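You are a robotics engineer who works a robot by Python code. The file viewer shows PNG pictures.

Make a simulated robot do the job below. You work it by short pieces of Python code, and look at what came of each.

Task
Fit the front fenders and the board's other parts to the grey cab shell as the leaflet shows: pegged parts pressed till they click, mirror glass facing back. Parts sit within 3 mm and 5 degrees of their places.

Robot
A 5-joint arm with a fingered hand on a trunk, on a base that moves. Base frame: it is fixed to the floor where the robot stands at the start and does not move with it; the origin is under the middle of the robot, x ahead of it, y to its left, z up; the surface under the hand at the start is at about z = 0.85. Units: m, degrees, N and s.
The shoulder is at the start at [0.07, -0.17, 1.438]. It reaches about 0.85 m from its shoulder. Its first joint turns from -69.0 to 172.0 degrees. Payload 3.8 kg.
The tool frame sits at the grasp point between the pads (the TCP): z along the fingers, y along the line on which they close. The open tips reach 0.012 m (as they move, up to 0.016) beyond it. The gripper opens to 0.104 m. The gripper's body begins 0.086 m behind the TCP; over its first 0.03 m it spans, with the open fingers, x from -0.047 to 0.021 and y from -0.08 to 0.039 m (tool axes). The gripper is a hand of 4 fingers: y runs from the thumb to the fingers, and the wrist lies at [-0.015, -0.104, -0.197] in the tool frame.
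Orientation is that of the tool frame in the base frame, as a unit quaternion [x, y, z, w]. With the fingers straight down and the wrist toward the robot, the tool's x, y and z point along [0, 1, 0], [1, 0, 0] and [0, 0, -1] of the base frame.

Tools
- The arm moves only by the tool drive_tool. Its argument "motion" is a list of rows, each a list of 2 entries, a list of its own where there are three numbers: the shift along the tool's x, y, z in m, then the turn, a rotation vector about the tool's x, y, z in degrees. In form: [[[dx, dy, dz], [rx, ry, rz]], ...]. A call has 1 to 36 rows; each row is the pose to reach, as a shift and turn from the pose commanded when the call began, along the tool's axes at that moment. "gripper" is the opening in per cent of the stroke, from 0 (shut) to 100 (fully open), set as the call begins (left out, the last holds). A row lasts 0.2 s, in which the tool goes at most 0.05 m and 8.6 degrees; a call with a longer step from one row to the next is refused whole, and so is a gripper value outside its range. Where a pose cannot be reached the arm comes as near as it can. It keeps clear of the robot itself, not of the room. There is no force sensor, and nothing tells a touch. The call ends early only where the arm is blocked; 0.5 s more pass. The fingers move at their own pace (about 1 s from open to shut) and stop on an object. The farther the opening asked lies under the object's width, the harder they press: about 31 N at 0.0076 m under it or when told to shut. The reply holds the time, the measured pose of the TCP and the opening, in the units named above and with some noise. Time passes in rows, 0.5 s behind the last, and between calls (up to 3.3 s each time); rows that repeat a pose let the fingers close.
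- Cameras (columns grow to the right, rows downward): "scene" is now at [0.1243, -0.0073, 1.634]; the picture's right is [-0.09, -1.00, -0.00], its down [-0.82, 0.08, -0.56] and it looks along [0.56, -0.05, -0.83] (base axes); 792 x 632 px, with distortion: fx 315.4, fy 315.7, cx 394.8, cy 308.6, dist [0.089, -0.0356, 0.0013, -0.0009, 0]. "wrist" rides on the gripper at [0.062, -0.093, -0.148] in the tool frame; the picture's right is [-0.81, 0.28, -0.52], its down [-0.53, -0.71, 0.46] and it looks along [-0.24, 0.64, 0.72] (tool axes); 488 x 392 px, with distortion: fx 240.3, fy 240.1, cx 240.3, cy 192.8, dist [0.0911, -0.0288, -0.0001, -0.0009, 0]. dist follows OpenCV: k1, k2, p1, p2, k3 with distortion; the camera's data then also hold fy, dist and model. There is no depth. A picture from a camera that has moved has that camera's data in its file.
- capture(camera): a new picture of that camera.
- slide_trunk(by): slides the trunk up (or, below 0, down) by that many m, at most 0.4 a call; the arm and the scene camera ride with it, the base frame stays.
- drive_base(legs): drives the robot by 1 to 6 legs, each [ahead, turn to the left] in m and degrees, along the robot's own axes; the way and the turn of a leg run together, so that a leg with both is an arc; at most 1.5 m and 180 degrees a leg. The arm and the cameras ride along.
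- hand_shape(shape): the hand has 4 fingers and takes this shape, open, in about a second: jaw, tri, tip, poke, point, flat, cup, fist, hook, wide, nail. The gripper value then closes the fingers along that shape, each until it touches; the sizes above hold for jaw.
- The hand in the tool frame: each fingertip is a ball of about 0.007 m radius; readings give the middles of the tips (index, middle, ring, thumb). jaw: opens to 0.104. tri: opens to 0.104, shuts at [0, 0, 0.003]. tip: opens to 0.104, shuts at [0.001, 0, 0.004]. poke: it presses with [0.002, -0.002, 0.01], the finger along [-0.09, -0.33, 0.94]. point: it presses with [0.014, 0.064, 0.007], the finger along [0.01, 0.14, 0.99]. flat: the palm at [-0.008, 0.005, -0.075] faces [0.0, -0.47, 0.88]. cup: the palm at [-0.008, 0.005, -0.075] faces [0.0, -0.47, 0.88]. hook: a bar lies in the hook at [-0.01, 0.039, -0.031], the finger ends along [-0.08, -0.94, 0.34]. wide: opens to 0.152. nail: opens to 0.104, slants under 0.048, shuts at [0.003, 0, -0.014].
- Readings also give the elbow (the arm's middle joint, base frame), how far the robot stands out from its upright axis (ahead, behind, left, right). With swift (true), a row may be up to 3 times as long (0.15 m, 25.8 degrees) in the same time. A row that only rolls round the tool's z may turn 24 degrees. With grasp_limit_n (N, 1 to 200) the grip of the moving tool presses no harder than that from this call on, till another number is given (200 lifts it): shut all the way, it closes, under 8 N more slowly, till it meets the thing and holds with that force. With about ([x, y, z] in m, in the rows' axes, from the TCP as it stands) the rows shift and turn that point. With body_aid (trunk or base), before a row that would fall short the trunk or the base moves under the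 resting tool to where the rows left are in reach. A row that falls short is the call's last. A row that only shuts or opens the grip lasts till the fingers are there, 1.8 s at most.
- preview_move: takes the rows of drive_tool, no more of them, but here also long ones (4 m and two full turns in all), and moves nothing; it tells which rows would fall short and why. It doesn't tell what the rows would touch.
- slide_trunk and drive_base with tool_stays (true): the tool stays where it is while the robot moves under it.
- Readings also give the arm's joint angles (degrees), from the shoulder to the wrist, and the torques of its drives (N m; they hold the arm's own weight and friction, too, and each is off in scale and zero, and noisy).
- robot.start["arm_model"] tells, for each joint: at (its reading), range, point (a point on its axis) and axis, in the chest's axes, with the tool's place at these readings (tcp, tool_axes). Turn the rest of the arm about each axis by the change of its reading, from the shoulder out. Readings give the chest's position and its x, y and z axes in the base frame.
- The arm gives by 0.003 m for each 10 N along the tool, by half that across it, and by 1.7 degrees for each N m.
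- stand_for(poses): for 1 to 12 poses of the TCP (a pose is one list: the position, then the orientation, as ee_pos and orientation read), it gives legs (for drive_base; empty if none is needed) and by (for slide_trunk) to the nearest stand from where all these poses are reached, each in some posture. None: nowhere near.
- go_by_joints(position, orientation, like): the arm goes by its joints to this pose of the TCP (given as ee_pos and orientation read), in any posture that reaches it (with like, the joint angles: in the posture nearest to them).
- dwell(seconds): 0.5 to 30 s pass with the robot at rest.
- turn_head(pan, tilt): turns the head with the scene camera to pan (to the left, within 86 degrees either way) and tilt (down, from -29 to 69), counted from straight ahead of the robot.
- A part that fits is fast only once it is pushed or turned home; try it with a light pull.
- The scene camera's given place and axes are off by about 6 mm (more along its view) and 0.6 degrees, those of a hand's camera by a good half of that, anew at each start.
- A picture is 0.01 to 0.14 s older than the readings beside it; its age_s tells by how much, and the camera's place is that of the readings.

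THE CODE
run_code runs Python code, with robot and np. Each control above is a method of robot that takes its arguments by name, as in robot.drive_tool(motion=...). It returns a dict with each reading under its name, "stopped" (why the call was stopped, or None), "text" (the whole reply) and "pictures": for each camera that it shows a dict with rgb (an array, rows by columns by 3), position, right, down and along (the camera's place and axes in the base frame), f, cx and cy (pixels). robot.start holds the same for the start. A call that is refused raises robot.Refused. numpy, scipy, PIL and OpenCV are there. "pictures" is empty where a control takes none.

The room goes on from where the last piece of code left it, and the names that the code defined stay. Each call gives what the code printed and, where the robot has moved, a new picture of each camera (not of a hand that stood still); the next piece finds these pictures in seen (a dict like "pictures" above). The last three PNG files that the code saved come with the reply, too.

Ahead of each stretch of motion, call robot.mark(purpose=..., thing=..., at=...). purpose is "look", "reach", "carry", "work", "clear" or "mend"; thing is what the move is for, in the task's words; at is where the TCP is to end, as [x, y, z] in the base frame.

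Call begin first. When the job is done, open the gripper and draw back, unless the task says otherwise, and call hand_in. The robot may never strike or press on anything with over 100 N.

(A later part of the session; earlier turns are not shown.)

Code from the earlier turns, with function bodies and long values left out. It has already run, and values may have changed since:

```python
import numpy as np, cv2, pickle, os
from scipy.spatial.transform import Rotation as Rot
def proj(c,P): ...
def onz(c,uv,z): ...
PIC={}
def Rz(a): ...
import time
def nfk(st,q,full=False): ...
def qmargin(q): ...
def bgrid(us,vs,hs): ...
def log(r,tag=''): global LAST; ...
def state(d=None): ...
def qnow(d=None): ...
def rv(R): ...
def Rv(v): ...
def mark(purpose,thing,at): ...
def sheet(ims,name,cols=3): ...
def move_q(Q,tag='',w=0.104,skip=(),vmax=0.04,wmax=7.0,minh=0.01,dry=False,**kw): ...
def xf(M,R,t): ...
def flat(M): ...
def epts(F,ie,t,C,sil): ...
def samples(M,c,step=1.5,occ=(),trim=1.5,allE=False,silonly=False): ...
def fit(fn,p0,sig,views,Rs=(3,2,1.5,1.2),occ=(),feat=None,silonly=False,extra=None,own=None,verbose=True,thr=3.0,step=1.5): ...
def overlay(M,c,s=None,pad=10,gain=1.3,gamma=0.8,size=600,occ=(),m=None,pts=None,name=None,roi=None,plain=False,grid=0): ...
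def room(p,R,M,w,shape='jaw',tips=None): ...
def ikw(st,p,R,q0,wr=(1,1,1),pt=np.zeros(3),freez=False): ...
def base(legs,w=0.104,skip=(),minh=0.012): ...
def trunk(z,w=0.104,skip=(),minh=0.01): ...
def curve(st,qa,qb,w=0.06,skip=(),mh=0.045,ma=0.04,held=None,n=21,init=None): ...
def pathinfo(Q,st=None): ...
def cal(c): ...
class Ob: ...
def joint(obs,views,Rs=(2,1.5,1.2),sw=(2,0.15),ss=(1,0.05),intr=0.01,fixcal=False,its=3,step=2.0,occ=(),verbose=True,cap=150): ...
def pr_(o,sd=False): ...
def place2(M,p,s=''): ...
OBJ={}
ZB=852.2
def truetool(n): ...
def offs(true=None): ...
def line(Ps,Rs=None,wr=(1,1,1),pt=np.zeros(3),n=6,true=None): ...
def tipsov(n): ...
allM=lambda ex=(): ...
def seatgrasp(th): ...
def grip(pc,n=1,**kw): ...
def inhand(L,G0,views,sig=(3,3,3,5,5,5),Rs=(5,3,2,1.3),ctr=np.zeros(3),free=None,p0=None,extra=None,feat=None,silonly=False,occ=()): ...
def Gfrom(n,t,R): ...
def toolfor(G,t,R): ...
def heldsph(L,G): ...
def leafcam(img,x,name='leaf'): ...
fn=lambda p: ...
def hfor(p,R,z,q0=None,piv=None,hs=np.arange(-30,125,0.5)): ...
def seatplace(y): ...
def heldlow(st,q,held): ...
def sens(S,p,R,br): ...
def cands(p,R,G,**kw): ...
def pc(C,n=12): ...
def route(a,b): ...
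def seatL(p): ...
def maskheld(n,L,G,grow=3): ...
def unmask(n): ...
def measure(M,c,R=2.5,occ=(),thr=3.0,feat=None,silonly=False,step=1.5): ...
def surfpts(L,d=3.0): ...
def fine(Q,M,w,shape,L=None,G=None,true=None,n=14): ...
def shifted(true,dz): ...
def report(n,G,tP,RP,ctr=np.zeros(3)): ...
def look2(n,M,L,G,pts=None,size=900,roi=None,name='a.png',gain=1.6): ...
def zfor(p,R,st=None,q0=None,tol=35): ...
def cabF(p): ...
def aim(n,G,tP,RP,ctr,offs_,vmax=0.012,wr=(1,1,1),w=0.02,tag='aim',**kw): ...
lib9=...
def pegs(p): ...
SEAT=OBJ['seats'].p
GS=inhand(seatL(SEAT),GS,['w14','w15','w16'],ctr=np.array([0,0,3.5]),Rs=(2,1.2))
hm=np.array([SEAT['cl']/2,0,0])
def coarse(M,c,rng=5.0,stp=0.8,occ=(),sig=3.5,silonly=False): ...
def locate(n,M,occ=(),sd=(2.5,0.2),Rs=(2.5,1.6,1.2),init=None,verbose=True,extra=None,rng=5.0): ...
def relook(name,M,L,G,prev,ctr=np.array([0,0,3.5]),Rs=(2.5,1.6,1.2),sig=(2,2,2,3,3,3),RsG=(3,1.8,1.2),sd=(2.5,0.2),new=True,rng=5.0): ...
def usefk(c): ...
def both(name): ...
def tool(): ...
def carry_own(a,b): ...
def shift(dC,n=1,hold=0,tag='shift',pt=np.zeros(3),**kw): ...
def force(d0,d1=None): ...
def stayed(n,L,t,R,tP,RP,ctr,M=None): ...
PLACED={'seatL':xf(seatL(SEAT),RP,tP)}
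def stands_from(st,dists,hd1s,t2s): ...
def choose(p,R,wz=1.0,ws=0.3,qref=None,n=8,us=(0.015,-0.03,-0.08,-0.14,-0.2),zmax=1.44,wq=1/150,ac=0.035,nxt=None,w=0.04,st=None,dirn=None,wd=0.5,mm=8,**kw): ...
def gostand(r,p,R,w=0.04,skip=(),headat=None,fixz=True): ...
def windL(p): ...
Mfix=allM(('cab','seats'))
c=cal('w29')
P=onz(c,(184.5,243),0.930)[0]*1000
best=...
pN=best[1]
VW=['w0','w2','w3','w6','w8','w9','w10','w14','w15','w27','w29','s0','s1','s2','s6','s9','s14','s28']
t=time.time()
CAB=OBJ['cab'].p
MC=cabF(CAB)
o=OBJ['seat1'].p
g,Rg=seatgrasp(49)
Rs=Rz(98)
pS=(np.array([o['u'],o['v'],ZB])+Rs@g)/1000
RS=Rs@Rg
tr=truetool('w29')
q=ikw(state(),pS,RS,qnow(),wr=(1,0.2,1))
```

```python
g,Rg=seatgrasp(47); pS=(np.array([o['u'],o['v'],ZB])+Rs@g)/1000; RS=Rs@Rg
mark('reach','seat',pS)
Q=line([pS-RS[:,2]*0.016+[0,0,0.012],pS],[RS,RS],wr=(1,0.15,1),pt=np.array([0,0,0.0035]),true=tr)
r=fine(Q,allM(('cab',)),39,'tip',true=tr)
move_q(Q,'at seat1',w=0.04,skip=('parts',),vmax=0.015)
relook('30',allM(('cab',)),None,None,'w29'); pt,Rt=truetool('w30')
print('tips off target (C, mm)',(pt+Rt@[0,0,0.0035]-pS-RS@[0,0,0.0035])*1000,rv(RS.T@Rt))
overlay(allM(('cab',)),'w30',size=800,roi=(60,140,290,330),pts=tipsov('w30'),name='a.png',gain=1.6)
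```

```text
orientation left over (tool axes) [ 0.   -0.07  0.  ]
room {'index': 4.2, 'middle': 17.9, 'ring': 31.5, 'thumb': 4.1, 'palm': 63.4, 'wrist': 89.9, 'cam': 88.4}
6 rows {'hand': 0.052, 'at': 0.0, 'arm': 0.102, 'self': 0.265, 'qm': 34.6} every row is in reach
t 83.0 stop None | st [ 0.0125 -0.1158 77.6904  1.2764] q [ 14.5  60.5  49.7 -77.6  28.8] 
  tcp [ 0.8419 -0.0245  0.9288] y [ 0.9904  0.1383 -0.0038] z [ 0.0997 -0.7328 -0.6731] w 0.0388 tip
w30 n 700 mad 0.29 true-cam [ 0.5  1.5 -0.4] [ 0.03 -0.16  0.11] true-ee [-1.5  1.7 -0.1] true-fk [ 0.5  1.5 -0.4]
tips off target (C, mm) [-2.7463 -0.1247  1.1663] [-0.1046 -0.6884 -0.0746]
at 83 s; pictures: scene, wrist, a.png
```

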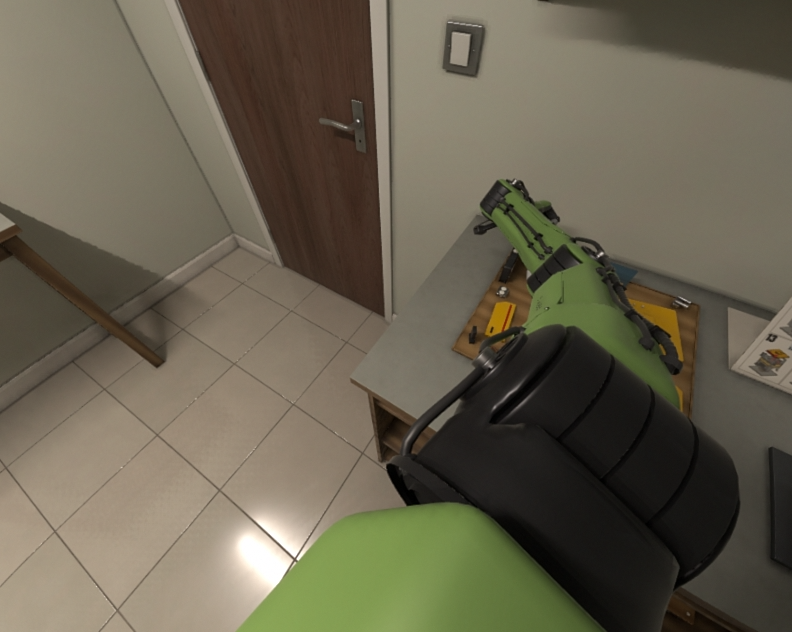

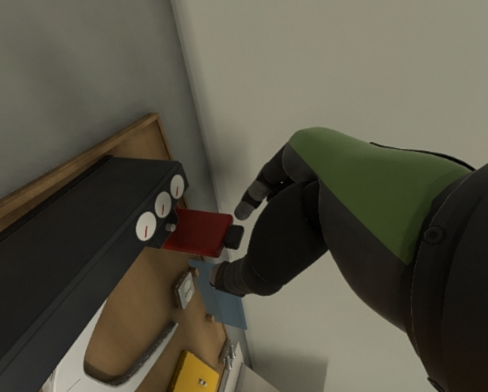

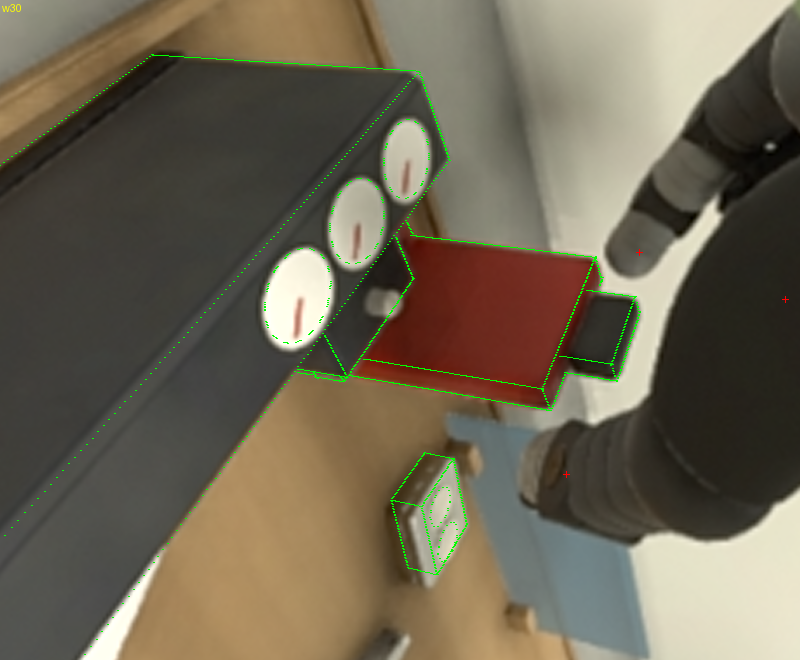

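```python
shift([2.4,0.2,-0.9],n=1,tag='centre')
grip(0)
relook('31',allM(('cab','seat1')),None,None,'w30')
mark('carry','seat',np.array([0.535,-0.625,1.05]))
tr=truetool('w31')
Q=line([tr[0]+[0.002,-0.003,0.008],tr[0]+[0.004,-0.012,0.03],tr[0]+[-0.02,-0.01,0.10]],true=tr)
G0=Gfrom('w30',np.array([o['u'],o['v'],ZB]),Rs); r=fine(Q,OBJ['dash'].M(),19,'tip',seatL(SEAT),G0,tr)
move_q(Q,'lift seat1',w=0.02,skip=('parts',),vmax=0.025)
both('32'); GS2=inhand(seatL(SEAT),GS,['w32'],ctr=np.array([0,0,3.5]),Rs=(6,4,2.5,1.5,1.2)); print(GS2)
overlay(inhand.Ms[0],'w32',size=600,name='a.png',gain=1.6)
del OBJ['seat1']
```

```text
centre asked [ 2.4  0.2 -0.9] went [ 2.8  0.3 -0.1] w 0.0388 None tq [ 6.69 10.9   1.6   0.31  0.22]
grip None 0.0273 [[0.0003, 0.0176, 0.0032], [-0.0078, -0.0042, -0.0498], [-0.0245, -0.0069, -0.0577], [0.0006, -0.0162, 0.0022]]
w31 n 537 mad 0.25 true-cam [0.9 2.1 0.2] [ 0.06 -0.17  0.13] true-ee [-0.6  1.3 -0.4] true-fk [0.9 2.1 0.2]
orientation left over (tool axes) [ 5.19 -7.09  3.88]
room {'index': 49.0, 'middle': 54.0, 'ring': 71.0, 'thumb': 36.7, 'palm': 65.1, 'wrist': 91.3, 'cam': 89.6, 'part': 7.8}
6 rows {'hand': 0.066, 'at': 0.0, 'arm': 0.103, 'self': 0.265, 'qm': 18.8} every row is in reach
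t 86.4 stop None | st [ 0.0124 -0.1157 77.6904  1.2764] q [ 16.4  66.8  59.4 -96.   23.3] 
  tcp [ 0.8251 -0.0341  1.0285] y [ 0.9996  0.0276 -0.003 ] z [ 0.0205 -0.8082 -0.5886] w 0.0225 tip
tx=0.35(0.12) ty=2.30(0.15) tz=-1.75(0.29) rx=5.52(0.18) ry=-5.23(0.25) rz=0.17(0.15)
   w32:n467/0.19
(array([51.6795, -3.2305, 56.1385]), array([[ 0.6954,  0.0133, -0.7185],
       [ 0.0792, -0.9952,  0.0583],
       [-0.7143, -0.0975, -0.6931]]))
at 86 s; pictures: scene, wrist, a.png
```

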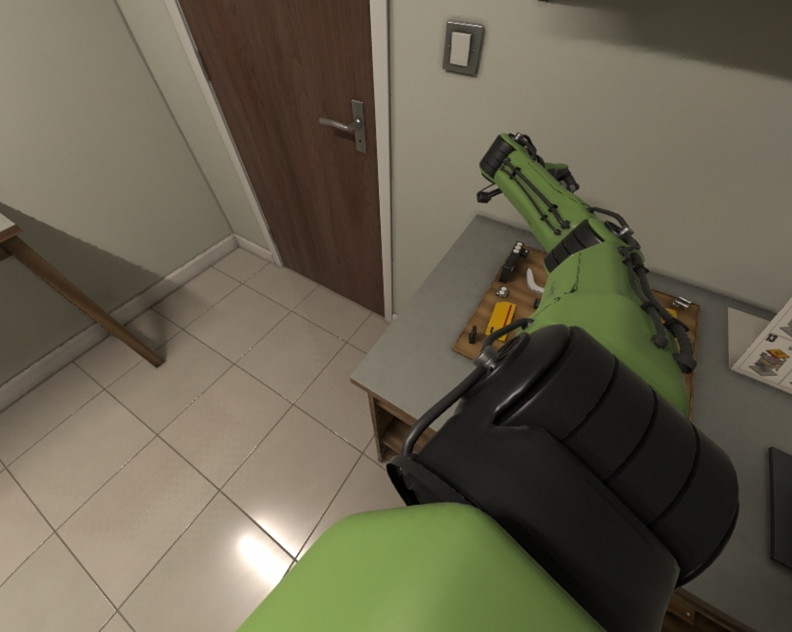

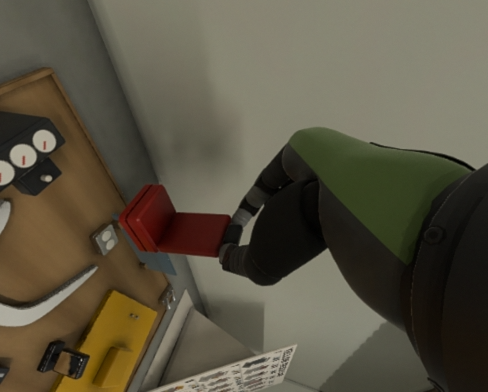

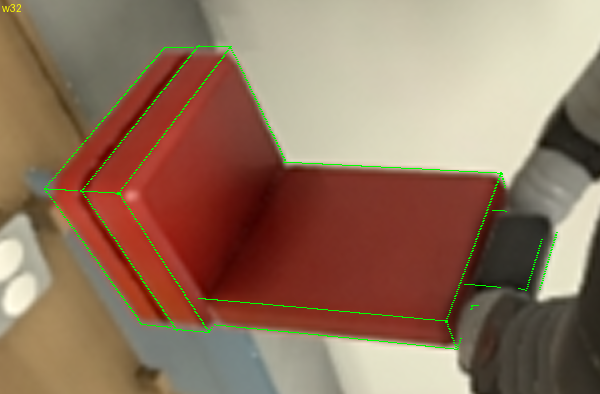

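```python
tP,RP=seatplace(-31.9); pP,RT=toolfor(GS2,tP,RP); held=heldsph(seatL(SEAT),GS2)
C=choose(pP,RT,ws=0.6,qref=np.array([-14,39,116,-49,-18.]),zmax=1.455,n=4,dirn=(0,0,1))
r0=C[0]; qH=ikw(r0[:4],pP+[-0.015,0,0.14],RT,r0[4:9]); print(qH,heldlow(r0[:4],qH,held))
assert r0[5]<90 and qmargin(qH)>3
trunk(r0[3],w=0.02)
Q=curve(state(),qnow(),qH,w=0.02,held=held); pathinfo(Q)
move_q(Q,'carry',w=0.02)
both('33'); GS2=inhand(seatL(SEAT),GS2,['w33'],ctr=np.array([0,0,3.5]),Rs=(5,3,1.8,1.2)); print(GS2,LAST['fingertips'][::3])
pP,RT=toolfor(GS2,tP,RP)
C=choose(pP,RT,ws=0.6,wz=3,qref=r0[4:9],zmax=1.465,n=4,dirn=(0,0,1))
overlay(inhand.Ms[0],'w33',size=500,name='a.png',gain=1.6)
```

```text
u 0.015 v -0.80 h  58 z 1.455 q [-26.  42. 123. -40. -13.] sens [0.6 1.2 0.1] arm 0.065 cost 2.69 [[0.0, 12.53], [-0.68, 0.0], [0.0, -32.72]]
  u 0.015 v -0.84 h  62 z 1.393 q [-25.  55. 131. -53.   3.] sens [0.4 1.9 0.4] arm 0.065 cost 3.01 [[0.0, 12.51], [-0.72, 0.0], [0.0, -27.71]]
  u -0.080 v -0.84 h  65 z 1.435 q [-26.  63. 110. -33.  12.] sens [ 0.7  2.3 -0.4] arm 0.065 cost 3.28 [[0.0, 5.04], [-0.73, 0.0], [0.0, -17.73]]
  u -0.030 v -0.76 h  55 z 1.437 q [-29.  58. 120. -33.   2.] sens [ 0.7  2.4 -0.6] arm 0.065 cost 3.40 [[0.0, 8.54], [-0.65, 0.0], [0.0, -31.23]]
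[-31.0058  83.8145 144.543  -60.128   29.5657] 1.1121771826654026
Traceback (most recent call last):
  File "code77", line 5, in <module>
    assert r0[5]<90 and qmargin(qH)>3
           ^^^^^^^^^^^^^^^^^^^^^^^^^^
AssertionError
at 86 s; pictures: none, as the robot has not moved
```

```python
G=bgrid(np.arange(-0.08,0.016,0.015),np.arange(-0.84,-0.7,0.02),np.arange(50,75,1.0)); C=cands(pP,RT,G,w=0.03); C=C[(C[:,3]<1.465)&(C[:,5]<90)]
C=C[np.argsort(np.linalg.norm(C[:,9:12],axis=1)+np.abs(C[:,11])+0.02*C[:,6])]; pc(C,6)
r0=C[0]; qH=ikw(r0[:4],pP+[-0.0,0.05,0.135],RT,r0[4:9]); print(qH,heldlow(r0[:4],qH,held))
assert r0[5]<90 and qmargin(qH)>4
trunk(r0[3],w=0.02)
Q=curve(state(),qnow(),qH,w=0.02,held=held); pathinfo(Q)
move_q(Q,'carry',w=0.02)
both('33'); GS2=inhand(seatL(SEAT),GS2,['w33'],ctr=np.array([0,0,3.5]),Rs=(5,3,1.8,1.2)); print(GS2,LAST['fingertips'][::3])
pP,RT=toolfor(GS2,tP,RP)
C=cands(pP,RT,G,w=0.03); C=C[(C[:,3]<1.47)&(C[:,5]<90)]; C=C[np.argsort(np.linalg.norm(C[:,9:12],axis=1)+np.abs(C[:,11])+0.02*C[:,6]+10*np.abs(C[:,3]-state()[3]))]; pc(C,6)
overlay(inhand.Ms[0],'w33',size=500,name='a.png',gain=1.6)
```

```text
u 0.01 v -0.84 h  61 z 1.457 q [-22.  39. 120. -43. -14.] sens [0.7 0.9 0.3] arm 0.065
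  u -0.01 v -0.84 h  62 z 1.451 q [-23.  44. 119. -42.  -8.] sens [0.7 1.1 0.3] arm 0.065
  u -0.02 v -0.84 h  63 z 1.426 q [-25.  54. 121. -43.   2.] sens [0.6 1.7 0.1] arm 0.065
  u -0.05 v -0.84 h  64 z 1.437 q [-25.  58. 115. -37.   6.] sens [ 0.6  1.9 -0.1] arm 0.065
  u 0.01 v -0.84 h  62 z 1.419 q [-24.  48. 127. -48.  -4.] sens [0.6 1.4 0.4] arm 0.065
  u 0.01 v -0.76 h  54 z 1.453 q [-29.  47. 124. -36.  -9.] sens [ 0.6  1.7 -0.2] arm 0.065
[ -3.1905  33.2978 134.3516 -72.2943 -23.6438] 1.103692021810563
trunk None [ 0.0139 -0.1154 77.6904  1.4574]
path len 0.501 direct 0.488 via [0.75 0.07 1.18] [0.66 0.16 1.17] [0.55 0.24 1.17]
17 rows {'hand': 0.095, 'at': 0.0, 'arm': 0.081, 'self': 0.139, 'qm': 9.6} every row is in reach
t 92.8 stop None | st [ 0.0122 -0.1156 77.6904  1.4573] q [ -2.7  32.8 134.3 -72.6 -24.3] 
  tcp [0.4432 0.288  1.1845] y [-0.2692  0.9598  0.0788] z [ 0.7492  0.2601 -0.6091] w 0.0219 tip
tx=1.55(0.21) ty=-0.45(0.30) tz=-1.65(0.56) rx=-2.84(0.25) ry=-3.24(0.41) rz=-0.30(0.22)
   w33:n335/0.55
(array([50.1555, -1.266 , 57.4279]), array([[ 0.735 ,  0.0121, -0.6779],
       [ 0.041 , -0.9988,  0.0266],
       [-0.6768, -0.0473, -0.7347]])) [[0.0019, 0.0157, 0.0027], [-0.0008, -0.0119, 0.0016]]
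  u 0.01 v -0.84 h  64 z 1.467 q [-24.  44. 120. -46.  -5.] sens [0.7 0.9 0.3] arm 0.072
  u -0.01 v -0.82 h  63 z 1.467 q [-26.  49. 118. -42.  -1.] sens [0.7 1.3 0.1] arm 0.072
  u -0.01 v -0.84 h  65 z 1.464 q [-25.  49. 118. -44.   0.] sens [0.7 1.2 0.3] arm 0.072
  u -0.05 v -0.84 h  67 z 1.461 q [-28.  59. 112. -38.  12.] sens [ 0.6  1.8 -0.1] arm 0.072
  u -0.01 v -0.78 h  59 z 1.460 q [-30.  53. 121. -40.   1.] sens [ 0.6  1.8 -0.1] arm 0.072
  u -0.01 v -0.76 h  57 z 1.464 q [-31.  53. 120. -37.   1.] sens [ 0.7  1.8 -0.3] arm 0.072
at 93 s; pictures: scene, wrist, a.png
```

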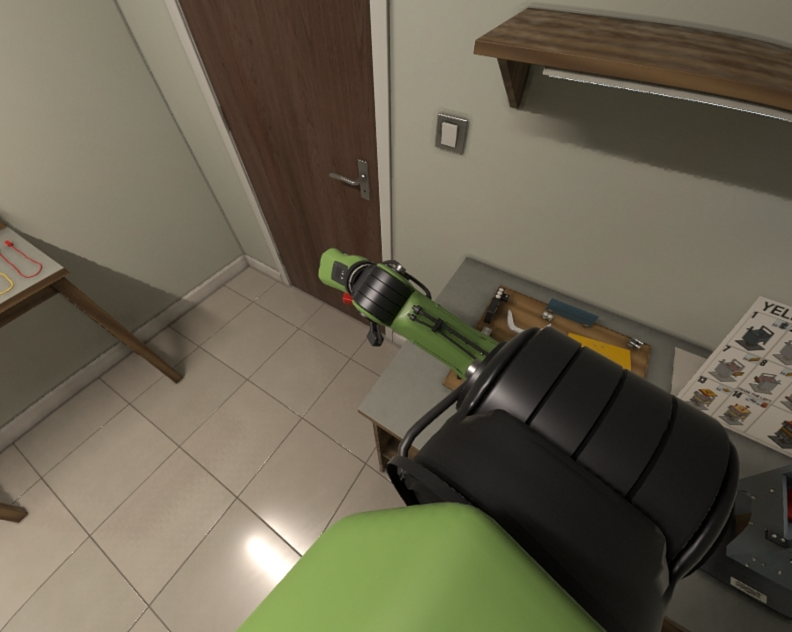

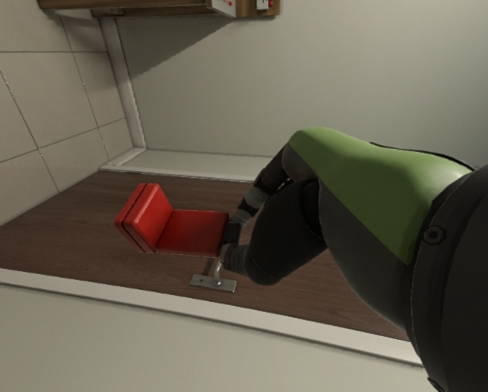

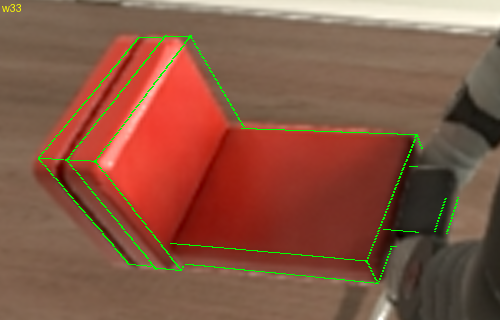

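```python
lib20=r'''
def coarseG(L,G,n,ctr,sr=(5,5,5),st_=(1.5,1.5,1.5),N=4000,silonly=False,top=3):
    c=cal(n); pt,Rt=truetool('w'+n[1:]); pt=pt*1000; M=xf(L,Rt@G[1],pt+Rt@G[0]); F,ie,t,sil=samples(M,c,2.0,silonly=silonly)
    k=sil|(F[4][ie]<0.7); ie,t,sil=ie[k],t[k],sil[k]
    if len(ie)>220: k=np.linspace(0,len(ie)-1,220).astype(int); ie,t,sil=ie[k],t[k],sil[k]
    P=epts(F,ie,t,c['position']*1000,sil); D=(F[1]-F[0])[ie]; uv=proj(c,P/1000); d=proj(c,(P+0.01*D)/1000)-uv; d/=np.linalg.norm(d,axis=1,keepdims=True); nn=np.c_[-d[:,1],d[:,0]]; Pl=(P-pt)@Rt-ctr
    rng=np.random.default_rng(0); sg=np.r_[st_,sr].astype(float); X=rng.normal(size=(N,6))*sg
    for it,bl in enumerate((2.2,1.6,1.1,0.8)):
        I=cv2.GaussianBlur(np.log(c['rgb'].astype(np.float32)+12),(0,0),bl); gx=cv2.Sobel(I,cv2.CV_32F,1,0,ksize=3)/8*bl; gy=cv2.Sobel(I,cv2.CV_32F,0,1,ksize=3)/8*bl
        W=(np.einsum('nij,kj->nki',Rot.from_rotvec(np.radians(X[:,3:])).as_matrix(),Pl)+ctr+X[:,None,:3])@Rt.T+pt
        U=proj(c,W.reshape(-1,3)/1000).reshape(len(X),-1,2).astype(np.float32); a=cv2.remap(gx,U[...,0],U[...,1],cv2.INTER_LINEAR); b=cv2.remap(gy,U[...,0],U[...,1],cv2.INTER_LINEAR)
        s=np.tanh(np.linalg.norm(a*nn[None,:,0,None]+b*nn[None,:,1,None],axis=-1)/0.15).mean(1)*(1-0.004*((X/sg)**2).sum(1)); o=np.argsort(-s); B=X[o[:40]]
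        X=np.r_[B,B[rng.integers(40,size=N//2)]+rng.normal(size=(N//2,6))*sg*0.3/(it+1)]
    x=B[0]; dR=Rv(x[3:]); return dR@(G[0]-ctr)+ctr+x[:3],dR@G[1]
def findG(L,G,n,ctr=np.array([0,0,3.5]),sr=(4,4,4),st_=(1.5,1.5,1.5),**k):
    unmask(n); G1=coarseG(L,G,n,ctr,sr,st_); G2=inhand(L,G1,[n],ctr=ctr,Rs=(2.2,1.5,1.2),sig=(2,2,2,3,3,3),**k)
    print('   change in hand: at ctr',(G2[1]@G[1].T@(ctr-G[0])+G2[0]-ctr).round(1),'deg',rv(G2[1]@G[1].T).round(1)); return G2
def relook(name,M,L,G,prev,ctr=np.array([0,0,3.5]),Rs=(2.5,1.6,1.2),sr=(2.5,2.5,2.5),st_=(1.2,1.2,1.2),sd=(2.5,0.2),new=True,rng=5.0,**k):
    if new: both(name)
    n='w'+name; unmask(n)
    if L is not None:
        G=findG(L,G,n,ctr,sr,st_); maskheld(n,L,G)
    locate(n,M,init=carry_own(prev,n) if prev else None,Rs=Rs,sd=sd,rng=rng); unmask(n); return G
'''
open('/workdir/lib20.py','w').write(lib20); exec(lib20)
_fit=fit
def fit(*a,**k):
    if not k.pop('loud',LOUD): k['verbose']=False
    r=_fit(*a,**k); return r
LOUD=True
exec(lib9[lib9.index('def fit('):lib9.index('def overlay(')])
G32=findG(seatL(SEAT),GS,'w32',sr=(6,6,6)); GS2=findG(seatL(SEAT),G32,'w33',sr=(6,6,6)); print(GS2,'headrest',GS2[0]+GS2[1]@[4.6,0,73])
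overlay(inhand.Ms[0],'w33',size=600,name='a.png',gain=1.6)
pP,RT=toolfor(GS2,tP,RP)
C=cands(pP,RT,G,w=0.03); C=C[(C[:,3]<1.47)&(C[:,5]<90)]; C=C[np.argsort(np.linalg.norm(C[:,9:12],axis=1)+np.abs(C[:,11])+0.02*C[:,6]+10*np.abs(C[:,3]-state()[3]))]; pc(C,6)
print(room(pP*1000,RT,MC+PLACED['seatL'],28,'tip'))
```

```text
tx=-0.44(0.13) ty=-0.22(0.15) tz=-2.73(0.30) rx=1.50(0.18) ry=0.73(0.26) rz=-0.67(0.15)
   w32:n464/0.19
   change in hand: at ctr [ 0.3  2.3 -1.7] deg [ 5.6 -5.2  0.2]
tx=0.17(0.11) ty=-0.35(0.15) tz=-1.33(0.29) rx=-0.95(0.23) ry=-0.56(0.28) rz=-0.60(0.14)
   w33:n472/0.30
   change in hand: at ctr [ 1.2  1.4 -0. ] deg [-3.3  1.7 -5.6]
(array([53.9475, -3.9772, 54.8298]), array([[ 0.6765, -0.0858, -0.7315],
       [-0.0286, -0.9955,  0.0902],
       [-0.7359, -0.0401, -0.6759]])) headrest [3.6617 2.4781 2.1058]
  u 0.01 v -0.84 h  53 z 1.457 q [-12.  21. 118. -47. -34.] sens [ 0.8 -0.1  0.3] arm 0.057
  u 0.01 v -0.80 h  52 z 1.469 q [-18.  26. 119. -41. -28.] sens [0.7 0.3 0.3] arm 0.057
  u 0.01 v -0.82 h  53 z 1.456 q [-15.  25. 120. -46. -29.] sens [0.8 0.1 0.3] arm 0.057
  u -0.01 v -0.82 h  54 z 1.467 q [-15.  27. 116. -42. -26.] sens [0.8 0.2 0.3] arm 0.057
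  u -0.02 v -0.84 h  56 z 1.469 q [-12.  29. 113. -42. -24.] sens [0.8 0.2 0.4] arm 0.057
  u -0.01 v -0.84 h  55 z 1.455 q [-12.  26. 117. -46. -27.] sens [0.8 0.1 0.4] arm 0.057
{'index': 7.6, 'middle': 21.4, 'ring': 13.4, 'thumb': 0.8, 'palm': 17.6, 'wrist': 30.3, 'cam': 49.9}
at 93 s; pictures: a.png
```

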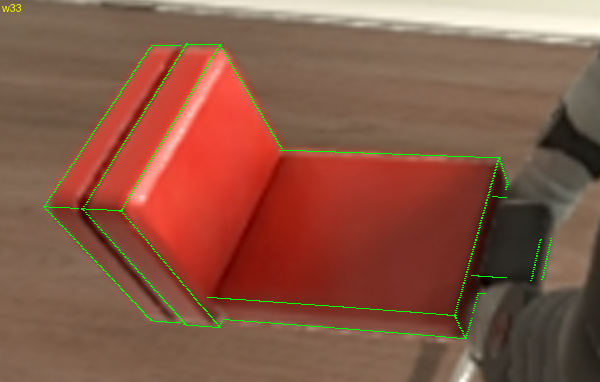

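```python
r0=C[2]; print(heldlow(state(),qnow(),heldsph(seatL(SEAT),GS2)))
mark('carry','seat',pP)
base(route(state(),r0[:3])[0],w=0.02)
MCx=MC+PLACED['seatL']
GS2=relook('34',MCx+allM(('cab',)),seatL(SEAT),GS2,'w27',sr=(4,4,4)); report('w34',GS2,tP,RP,hm); print('headrest',GS2[0]+GS2[1]@[4.6,0,73])
pP,RT=toolfor(GS2,tP,RP); tr=truetool('w34'); dp=offs(tr)[2]
print(zfor(pP-dp,RT,q0=r0[4:9]),hfor(pP-dp,RT,state()[3],r0[4:9])[:1]); q=ikw(state(),pP-dp,RT,r0[4:9]); print(q,rv(RT.T@nfk(state(),q)[1]))
look2('w34',MCx,seatL(SEAT),GS2,roi=(0,0,300,392),size=700)
```

```text
1.104991447789672
{'hand': 0.081, 'arm': 0.024, 'umax': 0.012, 'end': array([ 0.01  , -0.82  , 53.    ,  1.4573])}
base None [ 0.01   -0.8226 52.1873  1.457 ]
tx=-0.77(0.09) ty=-0.01(0.13) tz=-0.42(0.25) rx=-0.67(0.19) ry=0.84(0.25) rz=-1.12(0.13)
   w34:n537/0.38
   change in hand: at ctr [-1.1  0.4 -0.6] deg [ 2.   0.1 -2.6]
w34 n 2131 mad 0.20 true-cam [-1.5 -0.5 -1.2] [ 0.08 -0.09 -0.03] true-ee [-2.9  0.3 -1.5] true-fk [-1.5 -0.5 -1.2]
w34 part off its place (part axes): mm [-38.25  17.52 134.45] deg [ 4.26  4.55 -7.76]
headrest [2.6402 2.7458 1.5349]
(np.float64(1.4518276797314993), array([-14.9445,  23.9446, 119.3667, -42.1387, -28.402 ]), np.float64(-0.23718615586640812)) [(np.float64(52.02163861233336), array([-14.8836,  23.2328, 118.4188, -41.183 , -29.1755]))]
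[-15.0445  23.6021 118.4818 -41.1761 -28.7235] [-0.0428  0.088  -0.0617]
at 100 s; pictures: scene, wrist, a.png
```

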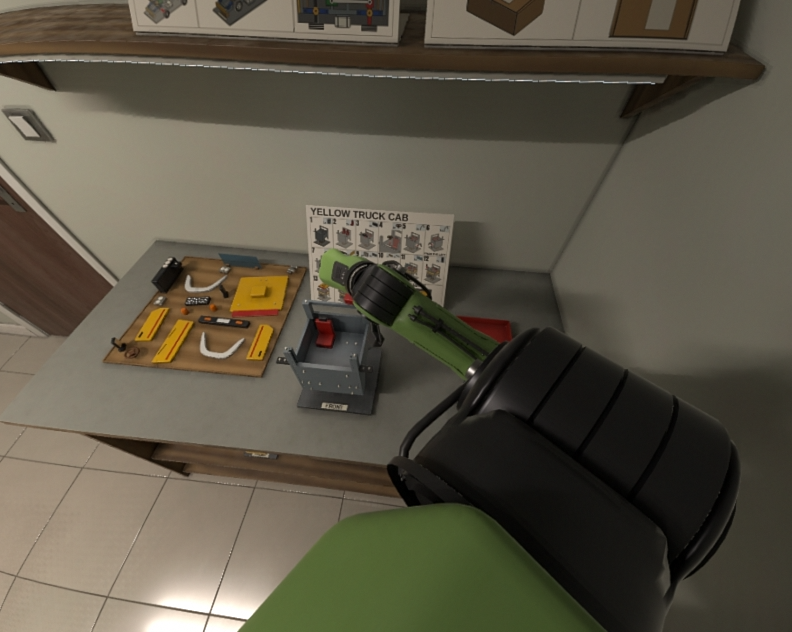

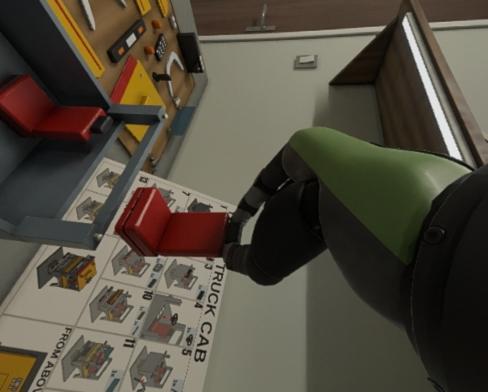

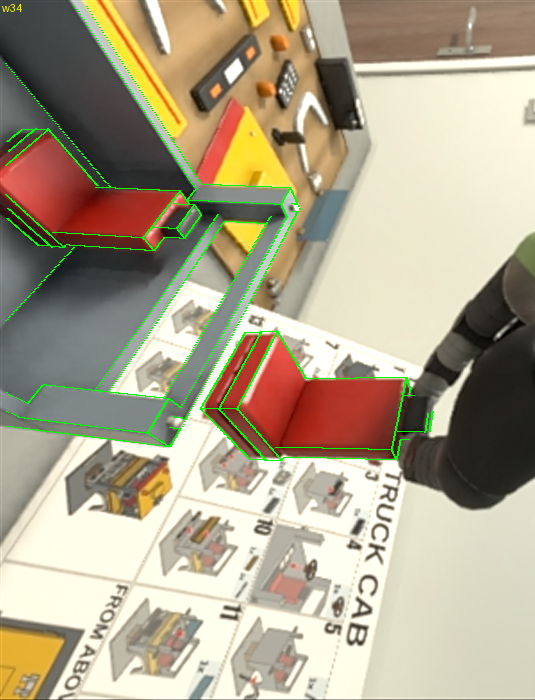

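```python
tP=tP+RP@np.array([1.0,0.8,0.8])  # what the camera reads for a seat that is home
pP,RT=toolfor(GS2,tP,RP)
Q=line([pP+[-0.008,0,0.128],pP+[-0.006,0,0.07],pP+[0,0,0.009]],[RT]*3,pt=(GS2[0]+GS2[1]@hm)/1000,true=tr)
r=fine(Q,MCx,16,'tip',seatL(SEAT),GS2,tr,n=25); assert min(r.values())>3
move_q(Q,'down',w=0.02,skip=('cab',),vmax=0.025)
GS2=relook('35',MCx,seatL(SEAT),GS2,'w34'); report('w35',GS2,tP,RP,hm); d0=LAST
look2('w35',MCx,seatL(SEAT),GS2,roi=(0,60,300,392),size=700)
```

```text
orientation left over (tool axes) [ 0.03 -0.07  0.05]
room {'index': 10.3, 'middle': 22.8, 'ring': 20.0, 'thumb': 4.9, 'palm': 21.8, 'wrist': 36.2, 'cam': 53.7, 'part': 7.7}
9 rows {'hand': 0.198, 'at': 0.99, 'arm': 0.063, 'self': 0.104, 'qm': 4.6} every row is in reach
t 101.8 stop None | st [ 0.0101 -0.8221 52.1873  1.457 ] q [-15.4  24.7 120.3 -42.5 -27.6] 
  tcp [ 0.5388 -0.6293  1.0581] y [0.043  0.9877 0.1502] z [ 0.7396  0.0696 -0.6695] w 0.0206 tip
tx=0.03(0.17) ty=0.34(0.23) tz=0.81(0.43) rx=-0.91(0.30) ry=-1.32(0.37) rz=0.16(0.22)
   w35:n330/0.28
   change in hand: at ctr [ 0.6 -0.   0.7] deg [-0.1 -1.8  5.9]
w35 n 2332 mad 0.30 true-cam [-1.4 -0.5 -1.2] [ 0.09 -0.14  0.01] true-ee [-1.8 -1.7 -0.9] true-fk [-1.4 -0.5 -1.2]
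w35 part off its place (part axes): mm [-2.74 -6.36  7.6 ] deg [-4.66  1.52 -4.08]
at 102 s; pictures: scene, wrist, a.png
```

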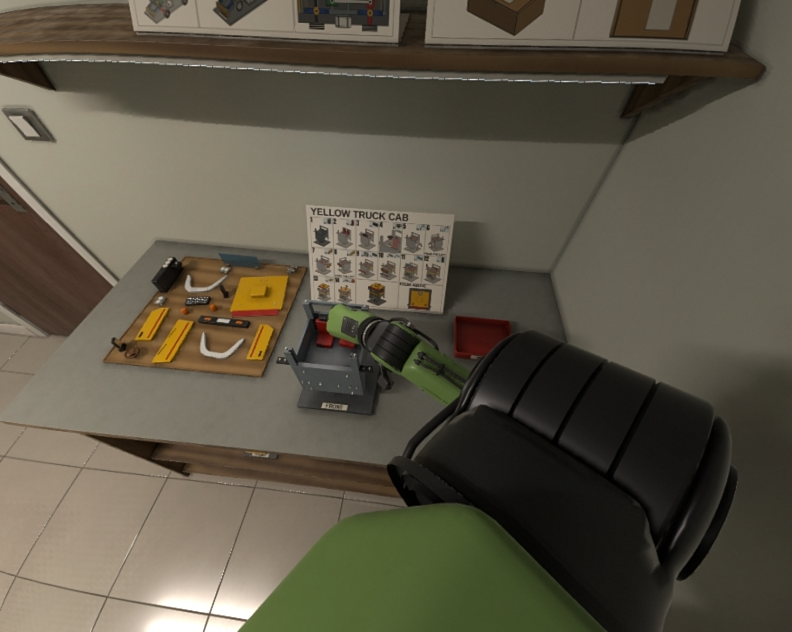

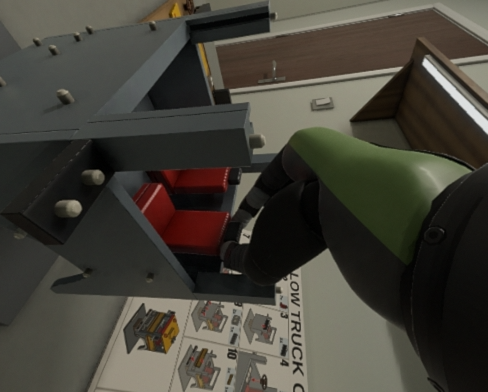

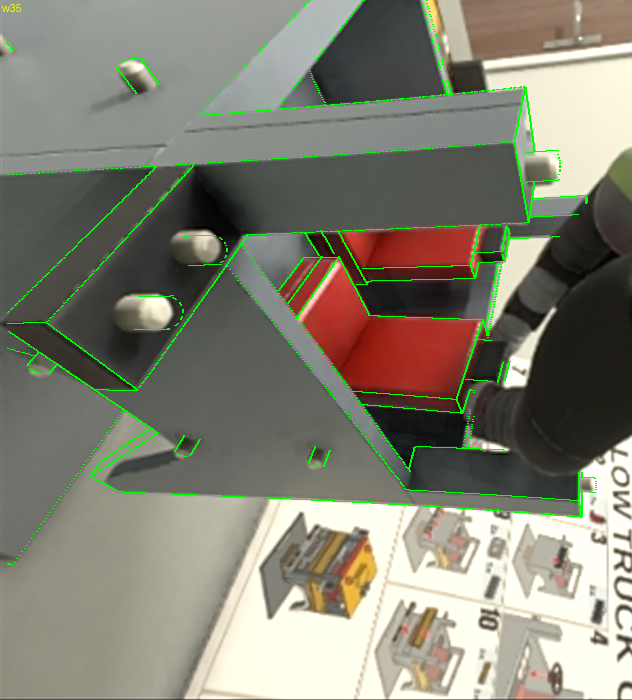

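```python
lib20=lib20.replace("N=4000,silonly=False,top=3):","N=4000,silonly=False,occ=()):").replace("samples(M,c,2.0,silonly=silonly)","samples(M,c,2.0,occ,silonly=silonly)").replace("G1=coarseG(L,G,n,ctr,sr,st_)","G1=coarseG(L,G,n,ctr,sr,st_,occ=k.get('occ',()))").replace("G=findG(L,G,n,ctr,sr,st_); maskheld","G=findG(L,G,n,ctr,sr,st_,**k); maskheld"); exec(lib20); open('/workdir/lib20.py','w').write(lib20)
GS2=findG(seatL(SEAT),GS2,'w35',occ=MCx); report('w35',GS2,tP,RP,hm); print('headrest',GS2[0]+GS2[1]@[4.6,0,73],LAST['fingertips'][::3])
pP,RT=toolfor(GS2,tP,RP); tr=truetool('w35'); dp=offs(tr)[2]
print(zfor(pP-dp,RT,q0=qnow()),hfor(pP-dp,RT,state()[3],qnow())[:1]); q=ikw(state(),pP-dp,RT,qnow()); print(q,rv(RT.T@nfk(state(),q)[1]),rv(nfk(state(),q)[1]@RT.T))
sheet([look2('w35',MCx,seatL(SEAT),GS2,roi=(110,160,260,290),size=700,name=None),look2('s35',MCx,seatL(SEAT),GS2,roi=(300,300,380,380),size=600,name=None)],'a.png')
```

```text
tx=-0.96(0.17) ty=1.00(0.25) tz=0.22(0.45) rx=1.90(0.31) ry=0.69(0.37) rz=-0.26(0.23)
   w35:n306/0.29
   change in hand: at ctr [ 0.1 -0.1 -0.1] deg [ 0.  -0.   0.1]
w35 part off its place (part axes): mm [-2.71 -6.41  7.59] deg [-4.74  1.55 -4.19]
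headrest [3.0643 2.9068 2.2263] [[0.0006, 0.0178, 0.0037], [-0.0003, -0.011, 0.0013]]
None [(np.float64(58.175785267123594), array([-21.3589,  37.2014, 121.355 , -43.5079, -15.629 ]))]
[-14.0726  22.4686 119.479  -45.3923 -33.9204] [ 2.0306 -3.1542  2.1664] [ 0.2268 -2.9357 -3.1774]
at 102 s; pictures: a.png
```

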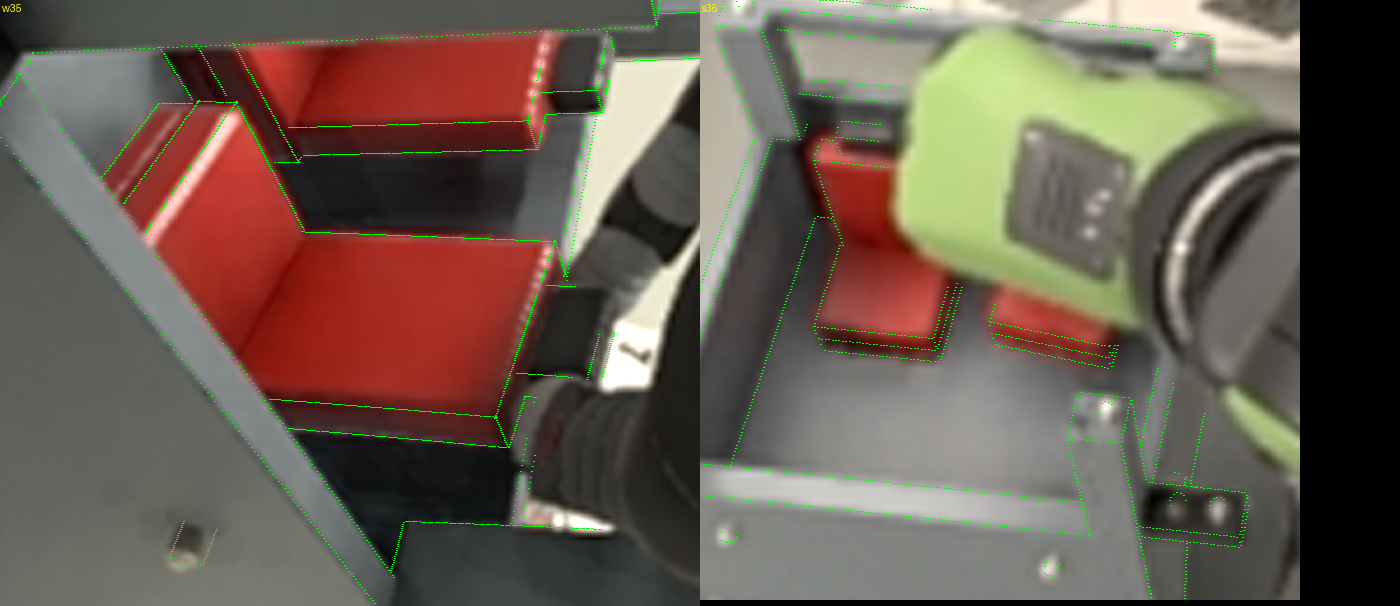

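```python
def aim(n,G,tP,RP,ctr,offs_,vmax=0.012,wr=(1,1,1),w=0.02,tag='aim',chk=None,**kw):
    """move the held part's point ctr to its place + offsets (part axes, mm)"""
    tr=truetool(n); Ps=[toolfor(G,tP+RP@np.array(o,float),RP)[0] for o in offs_]; RT=RP@G[1].T
    Q=line(Ps,[RT]*len(Ps),wr=wr,pt=(G[0]+G[1]@ctr)/1000,true=tr,n=3)
    if chk: r=fine(Q,*chk[:3],true=tr,n=6); assert min(r.values())>(chk[3] if len(chk)>3 else 0.5)
    return move_q(Q,tag,w=w,skip=('cab','parts'),vmax=vmax,minh=-0.012,**kw)
aim('w35',GS2,tP,RP,hm,[(0,0,6.5)],vmax=0.004,wmax=2.5,chk=(MCx,15,'tip'))
GS2=relook('36',MCx,seatL(SEAT),GS2,'w35',occ=MCx); report('w36',GS2,tP,RP,hm); d0=LAST
look2('w36',MCx,seatL(SEAT),GS2,roi=(110,160,260,290),size=600)
```

```text
orientation left over (tool axes) [ 1.88 -3.32  2.09]
room {'index': 13.1, 'middle': 22.6, 'ring': 19.5, 'thumb': 4.4, 'palm': 19.0, 'wrist': 35.0, 'cam': 54.4}
4 rows {'hand': 0.196, 'at': 0.99, 'arm': 0.063, 'self': 0.096, 'qm': 22.6} every row is in reach
t 103.1 stop None | st [ 0.0101 -0.8221 52.1927  1.457 ] q [-14.   22.3 121.5 -47.8 -34.1] 
  tcp [ 0.5347 -0.6289  1.0588] y [0.0266 0.9972 0.0695] z [ 0.753   0.0257 -0.6575] w 0.0206 tip
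tx=0.25(0.18) ty=-1.10(0.24) tz=-2.93(0.43) rx=1.62(0.31) ry=-0.16(0.41) rz=0.77(0.24)
   w36:n281/0.34
   change in hand: at ctr [ 0.8 -2.  -3. ] deg [ 1.  -0.5 -0.1]
w36 n 2312 mad 0.30 true-cam [-1.4 -0.3 -1.2] [ 0.14 -0.16 -0.  ] true-ee [-2.3 -0.5 -0.7] true-fk [-1.4 -0.3 -1.2]
w36 part off its place (part axes): mm [2.53 1.3  8.72] deg [ 0.64  3.39 -3.98]
at 103 s; pictures: scene, wrist, a.png
```

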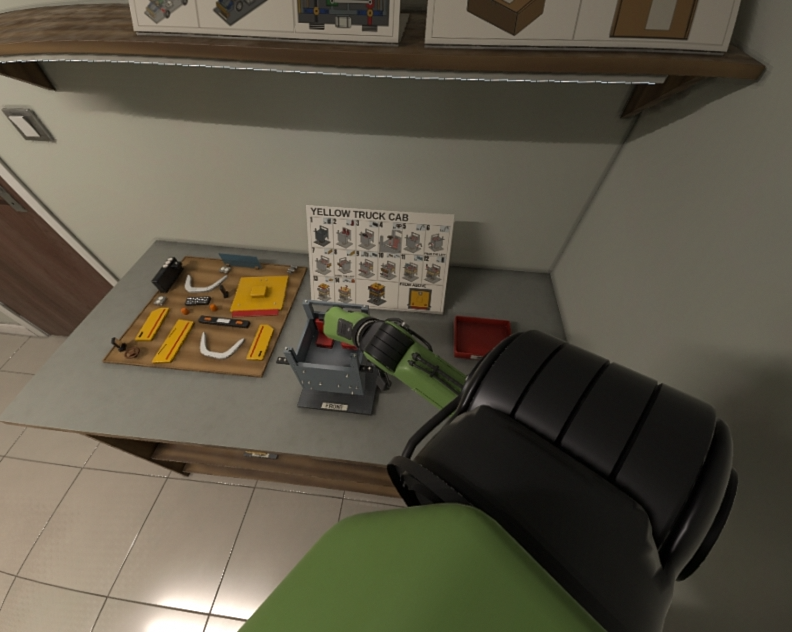

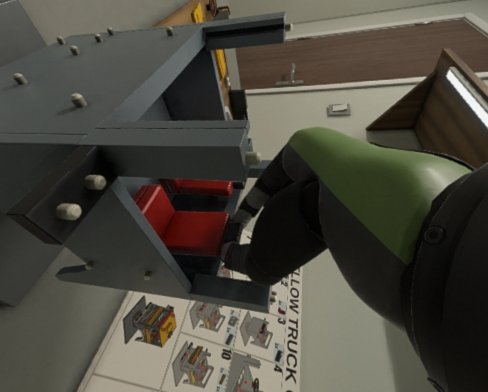

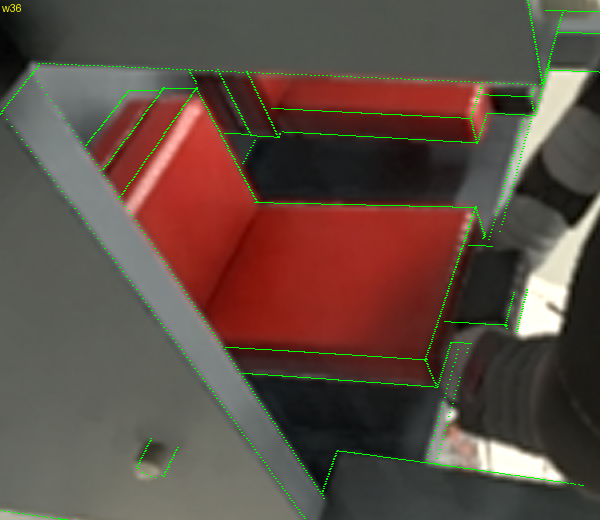

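```python
hr0=np.array([3.0,2.8,1.9])
tie=lambda G:(G[0]+G[1]@[4.6,0,73]-hr0)/0.12
G35=findG(seatL(SEAT),G32,'w35',occ=MCx,extra=tie); report('w35',G35,tP,RP,hm)
G36=inhand(seatL(SEAT),G35,['w36'],ctr=np.array([0,0,3.5]),Rs=(3,2,1.3),occ=MCx,extra=tie); report('w36',G36,tP,RP,hm); print(rv(G36[1]@G35[1].T))
locate('s36',MCx,sd=(1,0.05),rng=0,verbose=False)
sheet([look2('w35',MCx,seatL(SEAT),G35,roi=(120,165,250,275),size=600,name=None),look2('w36',MCx,seatL(SEAT),G36,roi=(120,165,250,275),size=600,name=None),look2('s36',MCx,seatL(SEAT),G36,roi=(310,315,370,365),size=600,name=None),overlay(MCx,'s36',roi=(310,315,370,365),size=600,plain=True,gain=1.8)],'a.png',2)
```

```text
tx=-0.95(0.07) ty=1.58(0.09) tz=0.87(0.11) rx=0.60(0.29) ry=0.57(0.18) rz=-1.46(0.18)
   w35:n308/0.28
   change in hand: at ctr [ 0.6  1.5 -0.3] deg [-1.2 -0.1 -2.1]
w35 part off its place (part axes): mm [-2.61 -6.28  7.71] deg [-4.73  1.64 -4.26]
tx=-0.27(0.07) ty=0.04(0.09) tz=-0.08(0.11) rx=-0.06(0.30) ry=-0.37(0.18) rz=-1.53(0.18)
   w36:n305/0.31
w36 part off its place (part axes): mm [-0.21  0.34  7.87] deg [ 1.    3.49 -2.26]
[-0.0571 -0.371  -1.5257]
at 103 s; pictures: a.png
```

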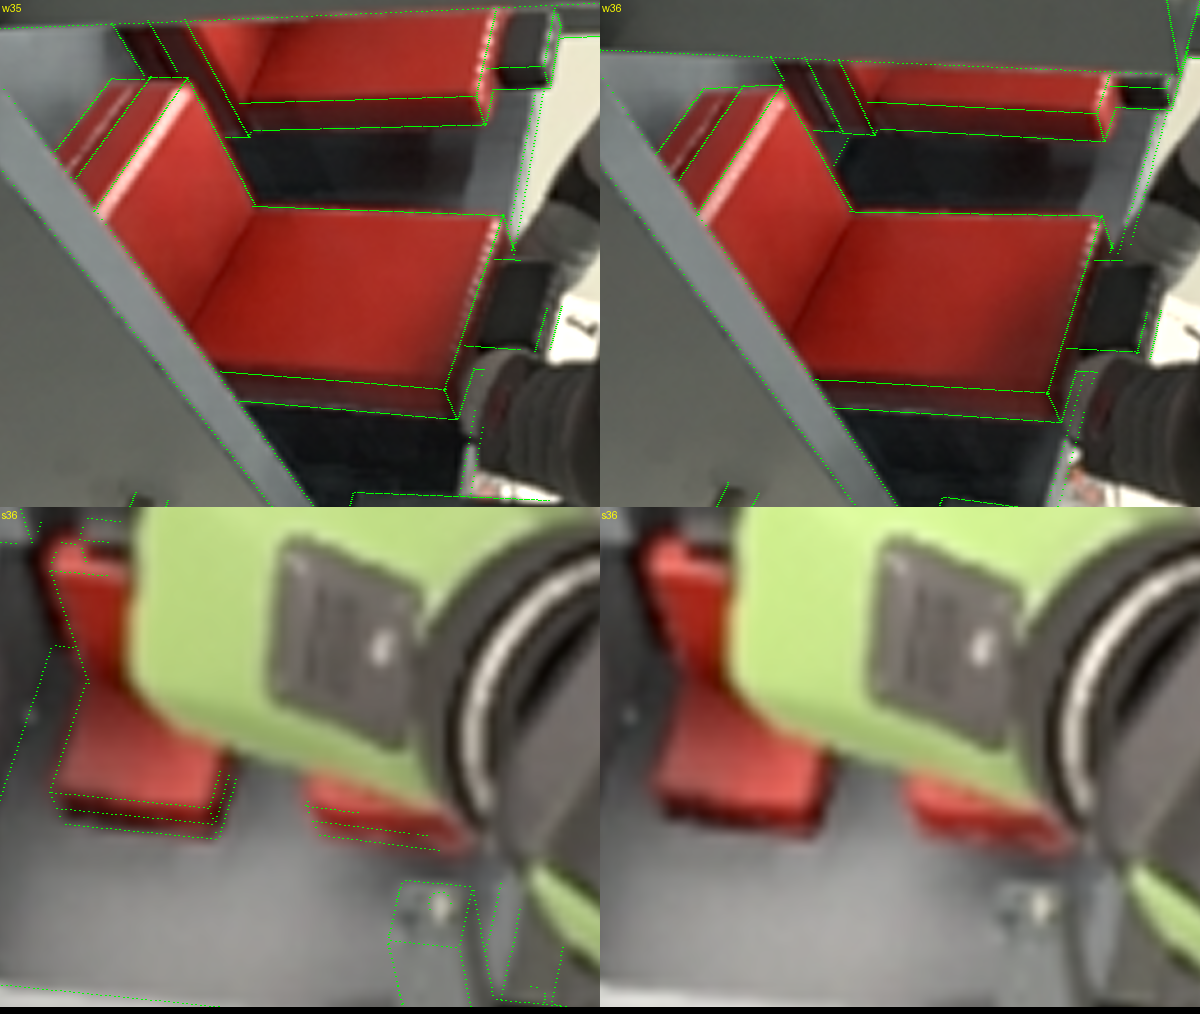

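```python
mark('work','seat',pP)
hp=(G36[0]+G36[1]@hm)/1000
shift(RP@[0.2,-0.3,-6.6],n=4,pt=hp,tag='down'); print('force',force(d0))
G37=relook('37',MCx,seatL(SEAT),G36,'w36',occ=MCx,extra=tie); report('w37',G37,tP,RP,hm); report('w37',G37,tP,RP,np.array([4.6,0,73]))
look2('w37',MCx,seatL(SEAT),G37,roi=(120,165,250,275),size=600)
```

```text
down asked [-0.2  0.3 -6.6] went [-0.4  1.  -6. ] w 0.0206 None tq [3.9  2.52 4.6  0.89 0.15]
force [-1.8 -0.2 -0.4]
tx=0.58(0.09) ty=0.11(0.09) tz=-0.55(0.11) rx=0.49(0.30) ry=-0.46(0.20) rz=-0.65(0.21)
   w37:n261/0.31
   change in hand: at ctr [-0.2  0.1 -0. ] deg [-1.3 -1.  -1. ]
w37 n 2300 mad 0.32 true-cam [-1.2 -0.6 -1.6] [ 0.04 -0.14  0.01] true-ee [-0.9 -0.  -1.6] true-fk [-1.2 -0.6 -1.6]
w37 part off its place (part axes): mm [-1.53 -0.    1.46] deg [ 0.83  4.59 -0.55]
w37 part off its place (part axes): mm [ 4.36 -0.95  2.44] deg [ 0.83  4.59 -0.55]
at 104 s; pictures: scene, wrist, a.png
```

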